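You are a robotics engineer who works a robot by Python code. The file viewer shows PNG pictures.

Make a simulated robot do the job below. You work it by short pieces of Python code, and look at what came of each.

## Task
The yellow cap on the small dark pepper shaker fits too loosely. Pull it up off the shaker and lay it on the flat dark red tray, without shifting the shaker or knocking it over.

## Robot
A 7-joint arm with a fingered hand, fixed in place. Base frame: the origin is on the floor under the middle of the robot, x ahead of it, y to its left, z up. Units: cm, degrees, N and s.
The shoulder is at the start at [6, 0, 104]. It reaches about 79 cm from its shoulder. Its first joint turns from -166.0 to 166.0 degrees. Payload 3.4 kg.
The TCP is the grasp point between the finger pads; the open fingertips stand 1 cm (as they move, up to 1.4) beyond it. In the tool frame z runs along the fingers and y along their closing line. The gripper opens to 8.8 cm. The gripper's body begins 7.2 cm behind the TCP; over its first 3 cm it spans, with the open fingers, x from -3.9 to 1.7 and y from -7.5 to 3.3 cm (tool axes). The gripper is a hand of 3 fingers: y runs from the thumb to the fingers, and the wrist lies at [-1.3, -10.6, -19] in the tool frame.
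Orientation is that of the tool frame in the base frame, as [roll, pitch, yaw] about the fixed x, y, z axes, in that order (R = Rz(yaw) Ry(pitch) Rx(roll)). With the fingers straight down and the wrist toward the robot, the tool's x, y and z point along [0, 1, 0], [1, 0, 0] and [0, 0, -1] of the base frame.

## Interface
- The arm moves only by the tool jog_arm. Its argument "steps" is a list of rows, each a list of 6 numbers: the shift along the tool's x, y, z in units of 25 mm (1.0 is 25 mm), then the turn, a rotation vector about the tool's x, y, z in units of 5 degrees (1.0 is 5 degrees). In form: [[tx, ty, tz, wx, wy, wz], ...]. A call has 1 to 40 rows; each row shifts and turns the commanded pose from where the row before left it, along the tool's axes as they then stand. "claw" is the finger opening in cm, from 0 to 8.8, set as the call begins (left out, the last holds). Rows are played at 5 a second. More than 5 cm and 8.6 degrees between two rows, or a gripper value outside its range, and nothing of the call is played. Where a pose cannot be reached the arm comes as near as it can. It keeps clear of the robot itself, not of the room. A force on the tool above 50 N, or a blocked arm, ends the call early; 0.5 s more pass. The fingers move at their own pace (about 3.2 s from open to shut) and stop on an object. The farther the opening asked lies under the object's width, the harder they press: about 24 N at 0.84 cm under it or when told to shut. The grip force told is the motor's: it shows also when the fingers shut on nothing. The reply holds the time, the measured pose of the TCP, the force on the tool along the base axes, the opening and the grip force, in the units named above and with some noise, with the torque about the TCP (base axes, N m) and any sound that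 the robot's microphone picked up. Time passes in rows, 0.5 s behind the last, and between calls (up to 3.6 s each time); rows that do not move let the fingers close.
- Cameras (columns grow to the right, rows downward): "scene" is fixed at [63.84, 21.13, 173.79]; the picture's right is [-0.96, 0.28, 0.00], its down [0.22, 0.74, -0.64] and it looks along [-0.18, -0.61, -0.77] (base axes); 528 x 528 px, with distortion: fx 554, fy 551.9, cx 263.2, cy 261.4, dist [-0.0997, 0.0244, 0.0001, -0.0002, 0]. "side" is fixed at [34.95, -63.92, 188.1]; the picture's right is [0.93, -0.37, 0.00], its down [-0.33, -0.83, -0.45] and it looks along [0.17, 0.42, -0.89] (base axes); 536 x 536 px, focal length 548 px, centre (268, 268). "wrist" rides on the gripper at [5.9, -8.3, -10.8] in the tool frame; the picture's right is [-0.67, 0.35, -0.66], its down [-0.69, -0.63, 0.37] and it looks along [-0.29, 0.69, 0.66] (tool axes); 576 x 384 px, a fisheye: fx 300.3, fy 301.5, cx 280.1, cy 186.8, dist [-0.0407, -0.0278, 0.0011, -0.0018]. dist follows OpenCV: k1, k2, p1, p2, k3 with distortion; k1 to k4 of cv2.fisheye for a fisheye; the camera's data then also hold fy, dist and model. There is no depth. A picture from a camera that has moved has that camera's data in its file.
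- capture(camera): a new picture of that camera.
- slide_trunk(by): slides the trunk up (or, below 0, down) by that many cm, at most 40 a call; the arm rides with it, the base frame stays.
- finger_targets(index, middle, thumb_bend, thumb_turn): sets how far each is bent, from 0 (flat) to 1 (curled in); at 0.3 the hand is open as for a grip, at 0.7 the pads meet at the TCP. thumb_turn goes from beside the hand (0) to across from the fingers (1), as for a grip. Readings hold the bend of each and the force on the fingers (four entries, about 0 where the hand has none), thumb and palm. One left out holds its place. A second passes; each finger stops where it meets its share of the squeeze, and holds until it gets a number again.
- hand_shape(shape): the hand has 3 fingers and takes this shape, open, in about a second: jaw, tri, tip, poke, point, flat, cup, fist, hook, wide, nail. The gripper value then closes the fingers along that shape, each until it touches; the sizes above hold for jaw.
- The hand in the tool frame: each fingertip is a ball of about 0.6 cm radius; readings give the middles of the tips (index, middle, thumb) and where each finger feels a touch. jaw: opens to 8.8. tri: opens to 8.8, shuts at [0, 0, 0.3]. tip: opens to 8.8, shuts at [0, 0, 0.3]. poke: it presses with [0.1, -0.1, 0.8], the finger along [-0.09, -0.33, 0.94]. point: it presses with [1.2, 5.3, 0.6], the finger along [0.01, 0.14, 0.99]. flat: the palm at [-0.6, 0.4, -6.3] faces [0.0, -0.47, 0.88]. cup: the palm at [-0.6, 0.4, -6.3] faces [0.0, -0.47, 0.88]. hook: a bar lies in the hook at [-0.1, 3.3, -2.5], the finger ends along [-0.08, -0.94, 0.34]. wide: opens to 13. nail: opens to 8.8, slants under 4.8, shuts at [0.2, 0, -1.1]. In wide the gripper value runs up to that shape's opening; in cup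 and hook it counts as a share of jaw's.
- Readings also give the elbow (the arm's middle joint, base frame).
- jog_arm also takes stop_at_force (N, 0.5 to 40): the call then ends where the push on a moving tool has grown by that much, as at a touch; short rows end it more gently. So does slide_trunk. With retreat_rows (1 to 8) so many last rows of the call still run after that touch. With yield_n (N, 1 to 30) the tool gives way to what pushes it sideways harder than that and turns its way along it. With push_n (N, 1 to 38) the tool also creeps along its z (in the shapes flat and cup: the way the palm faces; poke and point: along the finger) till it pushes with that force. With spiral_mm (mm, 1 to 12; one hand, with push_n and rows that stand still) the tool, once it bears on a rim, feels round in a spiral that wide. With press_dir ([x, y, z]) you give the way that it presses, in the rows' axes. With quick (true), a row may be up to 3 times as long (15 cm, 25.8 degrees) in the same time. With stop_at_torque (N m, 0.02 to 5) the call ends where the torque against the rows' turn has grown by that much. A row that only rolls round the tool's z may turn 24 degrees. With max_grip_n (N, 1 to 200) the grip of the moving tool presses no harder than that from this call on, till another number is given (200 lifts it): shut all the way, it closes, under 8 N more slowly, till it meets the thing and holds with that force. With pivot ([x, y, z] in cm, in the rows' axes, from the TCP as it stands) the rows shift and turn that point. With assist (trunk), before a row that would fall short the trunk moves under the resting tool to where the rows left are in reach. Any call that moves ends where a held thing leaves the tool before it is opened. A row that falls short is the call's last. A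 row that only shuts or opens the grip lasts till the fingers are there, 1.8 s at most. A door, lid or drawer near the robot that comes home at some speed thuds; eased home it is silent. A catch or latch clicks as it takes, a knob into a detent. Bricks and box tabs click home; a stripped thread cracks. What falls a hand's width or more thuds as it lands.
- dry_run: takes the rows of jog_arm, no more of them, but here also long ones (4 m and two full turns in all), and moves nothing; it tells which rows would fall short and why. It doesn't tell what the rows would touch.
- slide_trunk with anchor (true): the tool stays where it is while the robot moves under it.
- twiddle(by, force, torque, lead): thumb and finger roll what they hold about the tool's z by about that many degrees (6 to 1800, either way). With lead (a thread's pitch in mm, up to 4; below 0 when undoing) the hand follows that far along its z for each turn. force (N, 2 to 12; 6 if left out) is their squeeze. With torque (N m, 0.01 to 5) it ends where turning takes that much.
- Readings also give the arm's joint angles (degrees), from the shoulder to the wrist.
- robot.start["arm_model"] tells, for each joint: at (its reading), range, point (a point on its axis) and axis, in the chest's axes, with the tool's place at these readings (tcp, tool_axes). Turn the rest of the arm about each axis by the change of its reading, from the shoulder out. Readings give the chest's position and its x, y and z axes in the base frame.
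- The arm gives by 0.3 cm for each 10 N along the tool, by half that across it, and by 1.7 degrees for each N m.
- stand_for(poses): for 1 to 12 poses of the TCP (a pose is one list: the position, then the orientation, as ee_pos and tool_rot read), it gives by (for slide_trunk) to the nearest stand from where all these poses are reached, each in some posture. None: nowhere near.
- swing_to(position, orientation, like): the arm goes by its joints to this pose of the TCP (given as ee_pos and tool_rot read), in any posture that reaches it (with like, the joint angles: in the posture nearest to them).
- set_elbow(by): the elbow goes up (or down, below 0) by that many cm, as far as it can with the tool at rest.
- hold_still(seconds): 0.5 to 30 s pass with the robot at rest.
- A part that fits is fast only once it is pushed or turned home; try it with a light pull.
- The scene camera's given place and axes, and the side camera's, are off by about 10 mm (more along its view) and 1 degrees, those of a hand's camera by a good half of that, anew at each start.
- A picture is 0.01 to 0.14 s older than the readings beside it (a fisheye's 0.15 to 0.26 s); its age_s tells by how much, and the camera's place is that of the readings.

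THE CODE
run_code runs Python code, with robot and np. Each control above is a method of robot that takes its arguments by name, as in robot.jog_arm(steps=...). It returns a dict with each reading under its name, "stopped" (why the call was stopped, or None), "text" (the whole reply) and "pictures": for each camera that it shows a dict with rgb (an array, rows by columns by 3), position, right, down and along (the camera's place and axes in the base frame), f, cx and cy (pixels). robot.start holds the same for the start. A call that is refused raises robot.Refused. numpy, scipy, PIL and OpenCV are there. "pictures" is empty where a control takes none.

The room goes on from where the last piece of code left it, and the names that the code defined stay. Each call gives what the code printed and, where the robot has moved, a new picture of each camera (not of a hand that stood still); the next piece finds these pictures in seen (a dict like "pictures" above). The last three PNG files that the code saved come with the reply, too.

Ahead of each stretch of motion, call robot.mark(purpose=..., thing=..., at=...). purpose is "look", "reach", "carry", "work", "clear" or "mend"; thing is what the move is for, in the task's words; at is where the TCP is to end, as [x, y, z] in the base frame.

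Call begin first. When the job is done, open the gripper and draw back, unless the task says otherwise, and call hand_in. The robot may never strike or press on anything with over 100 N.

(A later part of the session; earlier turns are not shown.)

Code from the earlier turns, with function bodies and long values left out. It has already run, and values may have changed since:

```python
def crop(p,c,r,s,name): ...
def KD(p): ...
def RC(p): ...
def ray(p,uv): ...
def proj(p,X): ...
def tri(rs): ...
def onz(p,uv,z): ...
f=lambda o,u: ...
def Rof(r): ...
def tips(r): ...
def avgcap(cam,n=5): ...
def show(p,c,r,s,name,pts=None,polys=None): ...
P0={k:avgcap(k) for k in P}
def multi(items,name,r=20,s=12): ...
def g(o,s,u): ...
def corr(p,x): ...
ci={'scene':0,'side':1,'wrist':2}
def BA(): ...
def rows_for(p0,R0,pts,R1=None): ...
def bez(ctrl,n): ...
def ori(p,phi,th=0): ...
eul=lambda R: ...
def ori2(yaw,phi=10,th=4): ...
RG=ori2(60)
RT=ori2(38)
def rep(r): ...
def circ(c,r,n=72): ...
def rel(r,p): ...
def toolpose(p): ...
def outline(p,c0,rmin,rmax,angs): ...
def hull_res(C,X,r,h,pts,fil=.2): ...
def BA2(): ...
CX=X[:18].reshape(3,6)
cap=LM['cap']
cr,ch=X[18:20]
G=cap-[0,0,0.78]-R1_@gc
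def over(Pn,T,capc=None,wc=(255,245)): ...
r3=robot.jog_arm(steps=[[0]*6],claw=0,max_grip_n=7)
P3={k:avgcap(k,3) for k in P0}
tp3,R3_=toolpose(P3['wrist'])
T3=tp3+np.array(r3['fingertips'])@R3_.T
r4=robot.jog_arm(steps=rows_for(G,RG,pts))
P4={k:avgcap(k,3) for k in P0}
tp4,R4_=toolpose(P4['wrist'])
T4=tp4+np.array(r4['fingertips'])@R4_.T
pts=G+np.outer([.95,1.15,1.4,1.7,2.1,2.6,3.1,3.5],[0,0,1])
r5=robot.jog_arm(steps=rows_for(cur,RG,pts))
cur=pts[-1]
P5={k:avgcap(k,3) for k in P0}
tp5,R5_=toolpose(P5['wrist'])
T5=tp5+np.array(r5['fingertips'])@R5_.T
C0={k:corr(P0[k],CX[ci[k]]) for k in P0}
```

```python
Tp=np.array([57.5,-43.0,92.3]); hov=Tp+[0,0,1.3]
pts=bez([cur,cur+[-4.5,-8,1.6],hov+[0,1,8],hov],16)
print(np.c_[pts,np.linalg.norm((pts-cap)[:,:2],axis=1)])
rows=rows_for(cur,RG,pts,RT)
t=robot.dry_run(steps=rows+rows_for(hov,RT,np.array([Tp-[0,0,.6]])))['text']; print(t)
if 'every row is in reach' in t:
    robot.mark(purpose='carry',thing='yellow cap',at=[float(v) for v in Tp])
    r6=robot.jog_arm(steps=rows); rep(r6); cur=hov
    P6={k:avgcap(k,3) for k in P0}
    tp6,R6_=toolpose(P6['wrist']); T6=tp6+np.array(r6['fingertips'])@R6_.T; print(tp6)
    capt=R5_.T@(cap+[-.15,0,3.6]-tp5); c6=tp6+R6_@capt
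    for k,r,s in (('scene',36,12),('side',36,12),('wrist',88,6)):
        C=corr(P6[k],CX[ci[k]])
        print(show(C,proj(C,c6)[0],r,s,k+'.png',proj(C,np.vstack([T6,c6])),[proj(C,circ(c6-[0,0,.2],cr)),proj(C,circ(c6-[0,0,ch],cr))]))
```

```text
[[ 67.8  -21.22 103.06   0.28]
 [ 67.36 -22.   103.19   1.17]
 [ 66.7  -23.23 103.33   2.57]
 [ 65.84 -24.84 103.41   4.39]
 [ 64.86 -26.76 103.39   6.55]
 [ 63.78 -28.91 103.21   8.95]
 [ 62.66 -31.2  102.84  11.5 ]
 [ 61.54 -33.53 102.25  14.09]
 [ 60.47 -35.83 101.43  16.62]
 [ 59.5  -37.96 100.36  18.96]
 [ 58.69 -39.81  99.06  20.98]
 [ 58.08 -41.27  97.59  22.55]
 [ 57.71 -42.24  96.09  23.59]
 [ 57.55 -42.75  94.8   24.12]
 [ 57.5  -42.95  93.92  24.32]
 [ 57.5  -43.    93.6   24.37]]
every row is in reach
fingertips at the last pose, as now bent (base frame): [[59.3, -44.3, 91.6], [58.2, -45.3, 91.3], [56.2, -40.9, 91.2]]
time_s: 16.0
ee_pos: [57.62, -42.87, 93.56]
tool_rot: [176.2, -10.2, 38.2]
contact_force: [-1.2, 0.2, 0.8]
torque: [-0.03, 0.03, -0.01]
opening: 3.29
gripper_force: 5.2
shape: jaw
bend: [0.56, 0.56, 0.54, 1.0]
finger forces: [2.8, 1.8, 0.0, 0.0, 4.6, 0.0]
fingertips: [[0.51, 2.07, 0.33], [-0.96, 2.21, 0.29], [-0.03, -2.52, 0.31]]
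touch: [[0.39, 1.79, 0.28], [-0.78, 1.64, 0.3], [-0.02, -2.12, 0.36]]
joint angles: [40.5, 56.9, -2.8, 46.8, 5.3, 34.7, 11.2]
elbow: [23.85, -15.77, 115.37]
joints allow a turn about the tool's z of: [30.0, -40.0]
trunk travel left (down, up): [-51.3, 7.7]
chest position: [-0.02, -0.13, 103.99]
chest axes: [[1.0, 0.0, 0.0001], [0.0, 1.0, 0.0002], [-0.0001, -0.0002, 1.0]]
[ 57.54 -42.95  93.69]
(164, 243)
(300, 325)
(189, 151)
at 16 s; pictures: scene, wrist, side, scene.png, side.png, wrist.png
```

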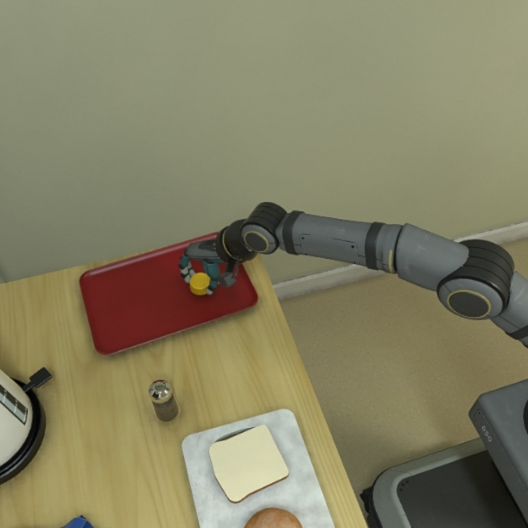

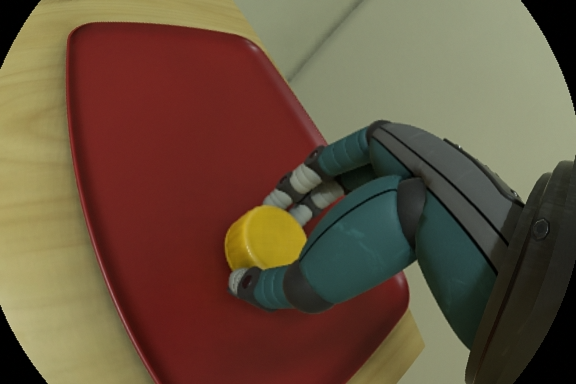

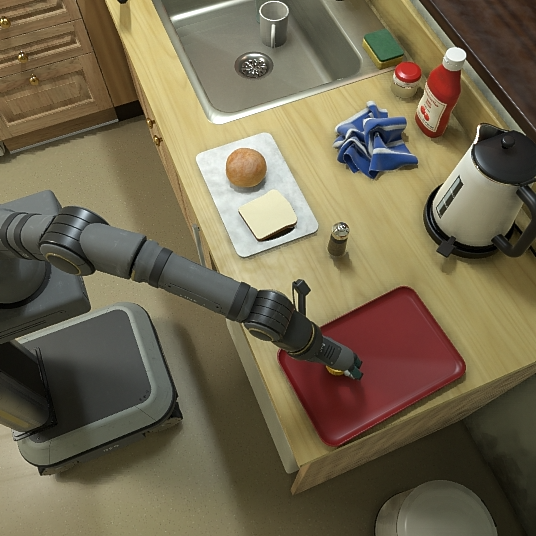

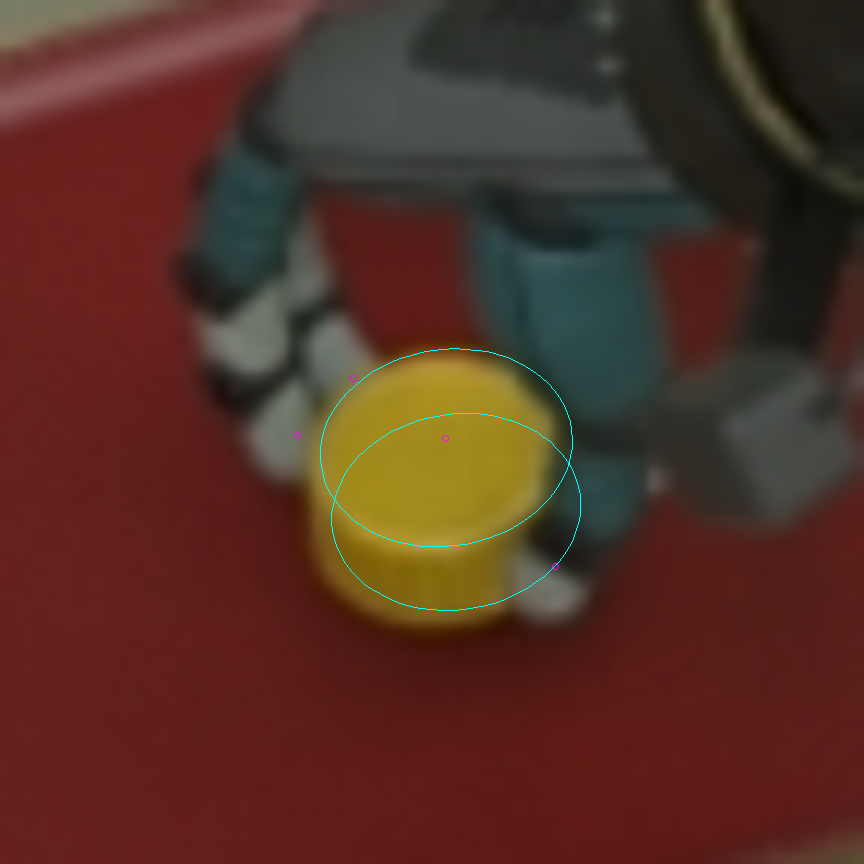

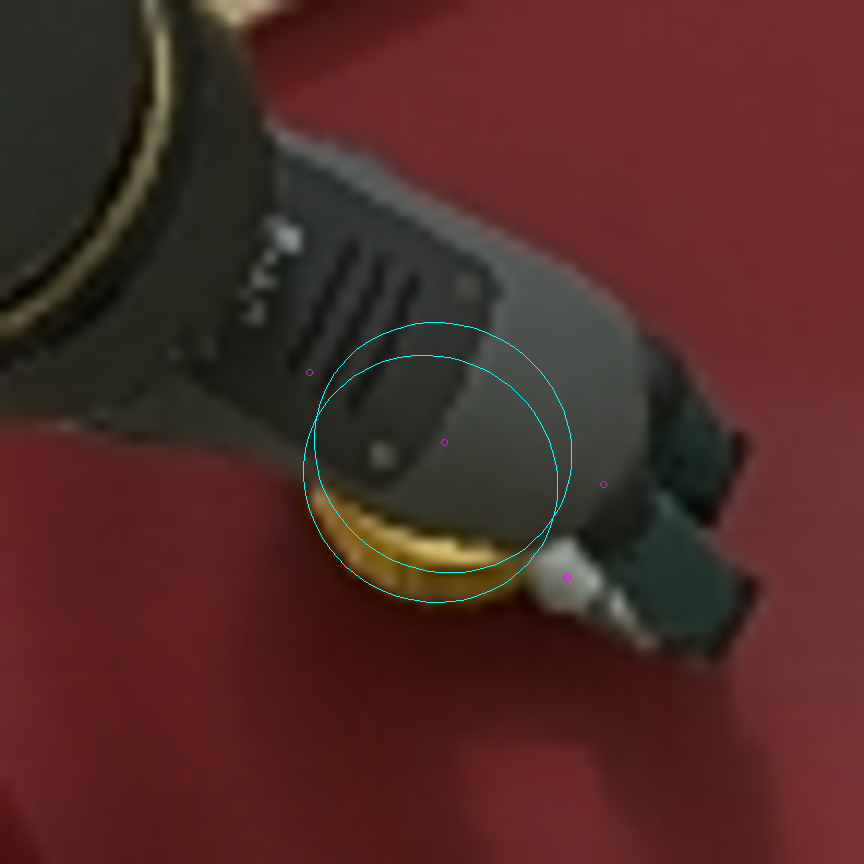

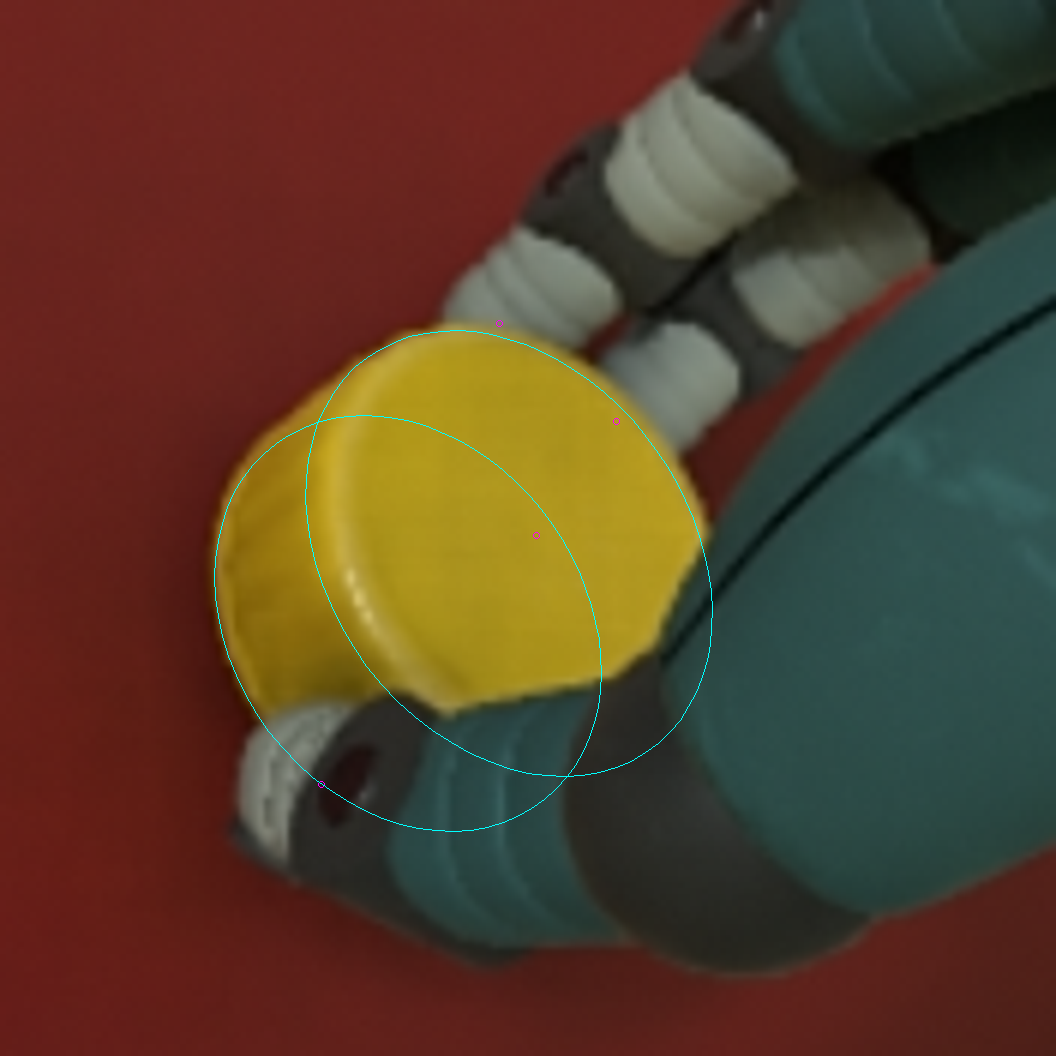

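```python
pts=cur-np.outer(np.arange(1,16)*0.14,[0,0,1])
r7=robot.jog_arm(steps=rows_for(cur,RT,pts),stop_at_force=2.0); rep(r7)
P7={k:avgcap(k,3) for k in P0}
tp7,R7_=toolpose(P7['wrist']); T7=tp7+np.array(r7['fingertips'])@R7_.T; print(tp7); c7=tp7+R7_@capt
for k,r,s in (('scene',36,12),('wrist',88,6)):
    C=corr(P7[k],CX[ci[k]])
    print(show(C,proj(C,c7)[0],r,s,k+'.png',proj(C,np.vstack([T7,c7])),[proj(C,circ(c7-[0,0,.2],cr)),proj(C,circ(c7-[0,0,ch],cr))]))
```

```text
time_s: 18.4
ee_pos: [57.53, -42.87, 92.67]
tool_rot: [176.2, -10.1, 38.1]
contact_force: [-0.6, -0.2, 0.8]
torque: [-0.01, 0.03, 0.0]
opening: 3.26
gripper_force: 5.5
shape: jaw
bend: [0.56, 0.56, 0.54, 1.0]
finger forces: [3.6, 1.9, 0.0, 0.0, 6.0, 0.0]
fingertips: [[0.51, 2.07, 0.33], [-0.87, 2.18, 0.36], [-0.03, -2.52, 0.31]]
touch: [[0.24, 1.88, 0.26], [-0.72, 1.79, 0.31], [-0.11, -2.22, 0.38]]
joint angles: [40.6, 57.5, -2.7, 47.4, 5.4, 33.4, 11.1]
elbow: [23.77, -15.86, 115.19]
joints allow a turn about the tool's z of: [30.0, -40.0]
trunk travel left (down, up): [-51.3, 7.7]
chest position: [-0.03, -0.12, 103.99]
chest axes: [[1.0, 0.0, 0.0002], [0.0, 1.0, 0.0001], [-0.0002, -0.0001, 1.0]]
stopped in row 9: the force on the tool changed by as much as was asked; the commanded pose now lies on the row's line, as far along as the tool got
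[ 57.6  -42.87  92.74]
(164, 246)
(189, 151)
at 18 s; pictures: scene, wrist, side, scene.png, wrist.png
```

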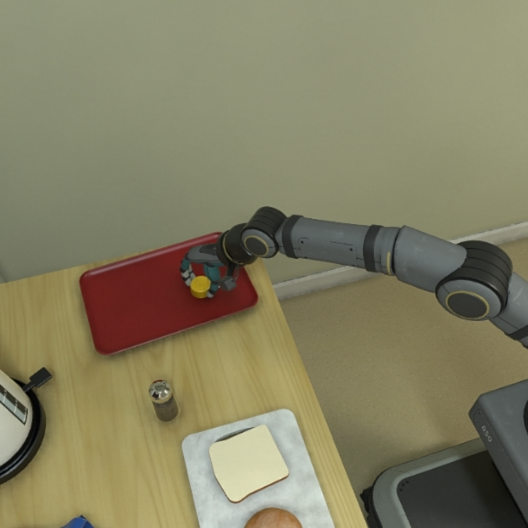

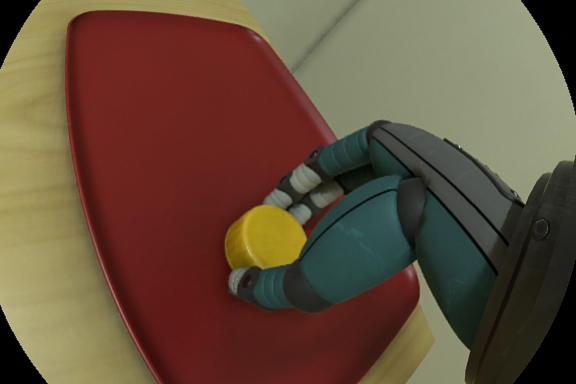

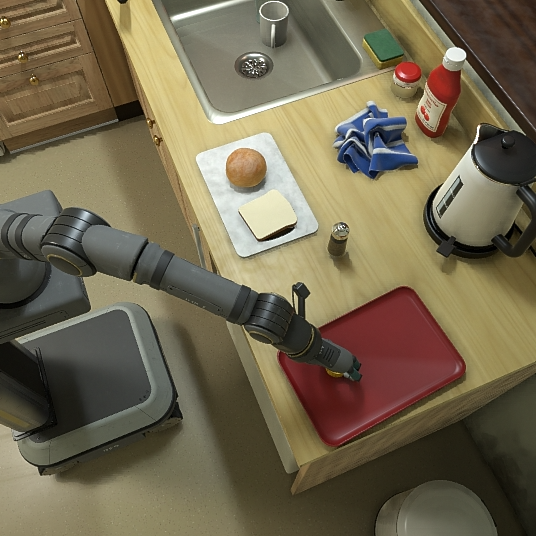

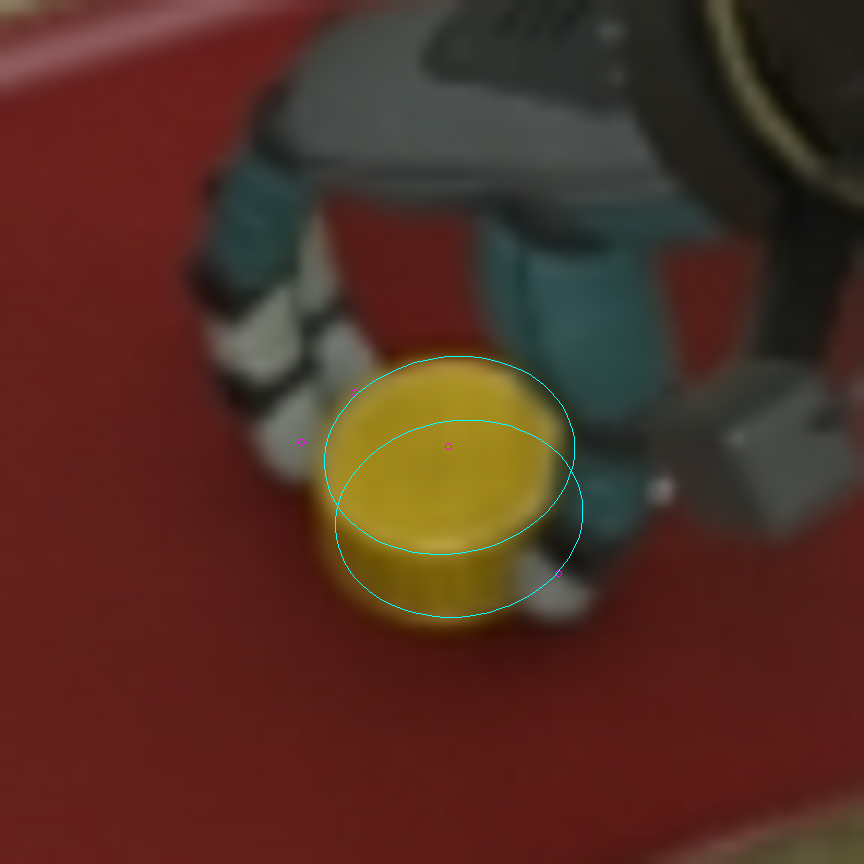

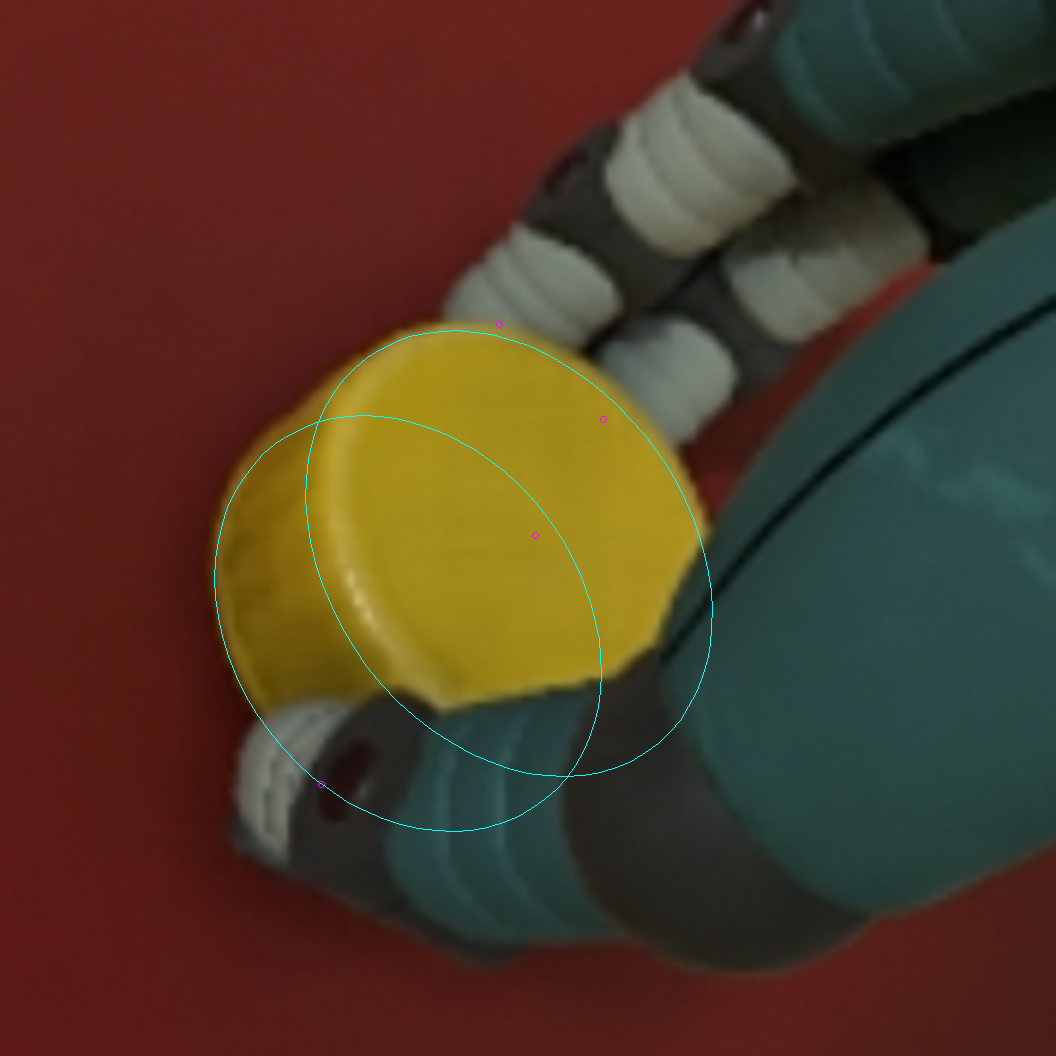

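```python
cur=np.array([57.5,-43,92.7]); end=np.array([48.,-37.5,108.])
pts=bez([cur,cur+[0,0,7],cur+[-2,1,10],end],10)
rows=[[0.]*6]*4+rows_for(cur,RT,pts)
t=robot.dry_run(steps=rows)['text']; print(t)
if 'every row is in reach' in t:
    robot.mark(purpose='clear',thing='yellow cap',at=[float(v) for v in end])
    r8=robot.jog_arm(steps=rows,claw=7.5); rep(r8)
    P8={k:avgcap(k,3) for k in P0}
    multi([(P0['scene'],(163,400),None),(P8['scene'],(163,400),None),(P0['side'],(339,239),None),(P8['side'],(339,239),None)],'a.png',28,7)
    multi([(P8['scene'],(201,286),None),(P8['side'],(336,367),None)],'b.png',28,9)
```

```text
every row is in reach
fingertips at the last pose, as now bent (base frame): [[49.8, -38.8, 107.9], [48.8, -39.7, 107.6], [46.7, -35.5, 107.5]]
time_s: 22.8
ee_pos: [48.1, -37.46, 107.95]
tool_rot: [176.3, -10.2, 38.1]
contact_force: [-0.7, -0.5, -0.2]
torque: [-0.01, -0.04, 0.0]
opening: 7.76
gripper_force: 0.1
shape: jaw
bend: [0.36, 0.36, 0.33, 0.97]
finger forces: [0.0, 0.0, 0.1, 0.0, 0.0, 0.0]
fingertips: [[0.5, 4.35, 0.31], [-0.89, 4.32, 0.38], [0.02, -4.49, 0.27]]
joint angles: [42.5, 21.7, -2.8, 76.8, 6.4, 39.9, 7.5]
elbow: [15.36, -8.73, 127.1]
joints allow a turn about the tool's z of: [70.0, -70.0]
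trunk travel left (down, up): [-51.3, 7.7]
chest position: [-0.04, -0.11, 103.99]
chest axes: [[1.0, 0.0, 0.0003], [0.0, 1.0, 0.0], [-0.0003, 0.0, 1.0]]
(135, 372)
(135, 372)
(311, 211)
(311, 211)
(173, 258)
(308, 339)
at 23 s; pictures: scene, wrist, side, a.png, t.png, b.png
```

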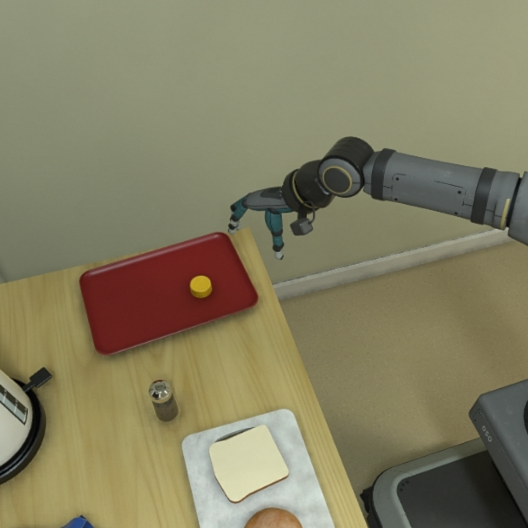

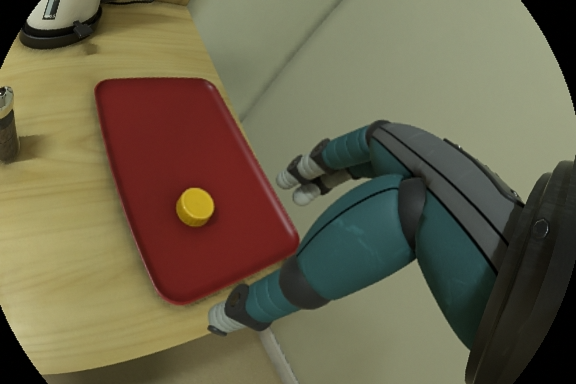

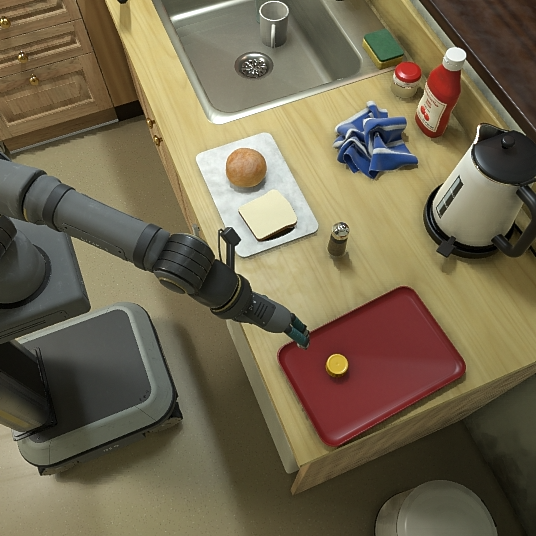

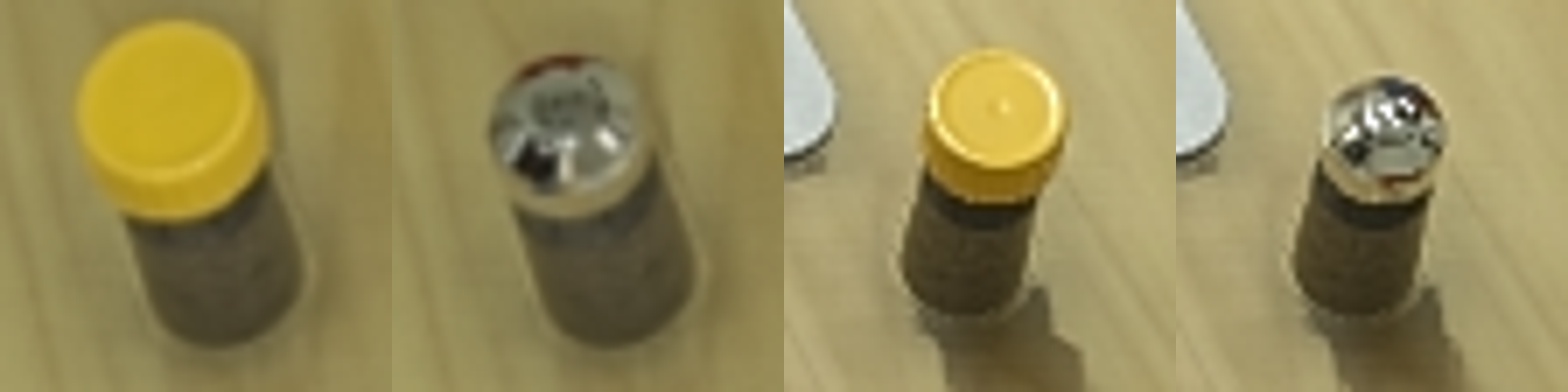

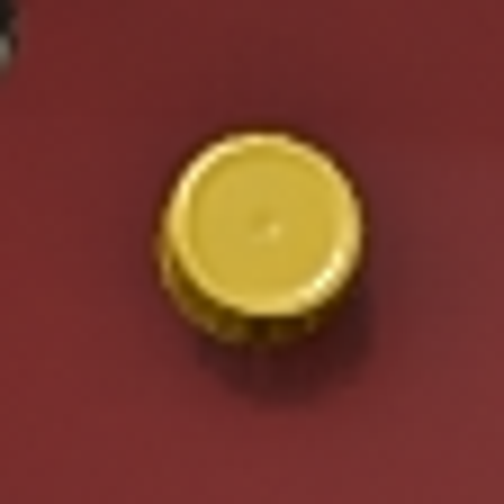

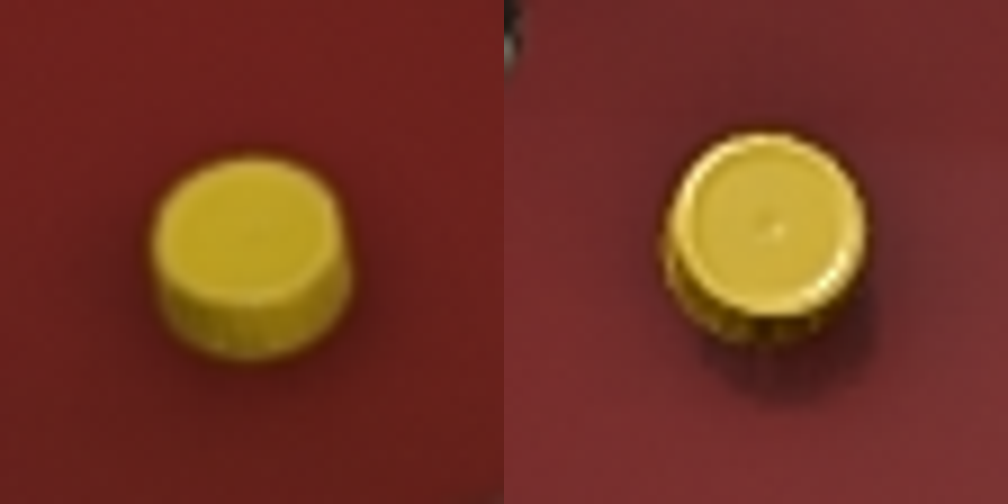

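Request:
hand_in()

```text
Handed in.
```

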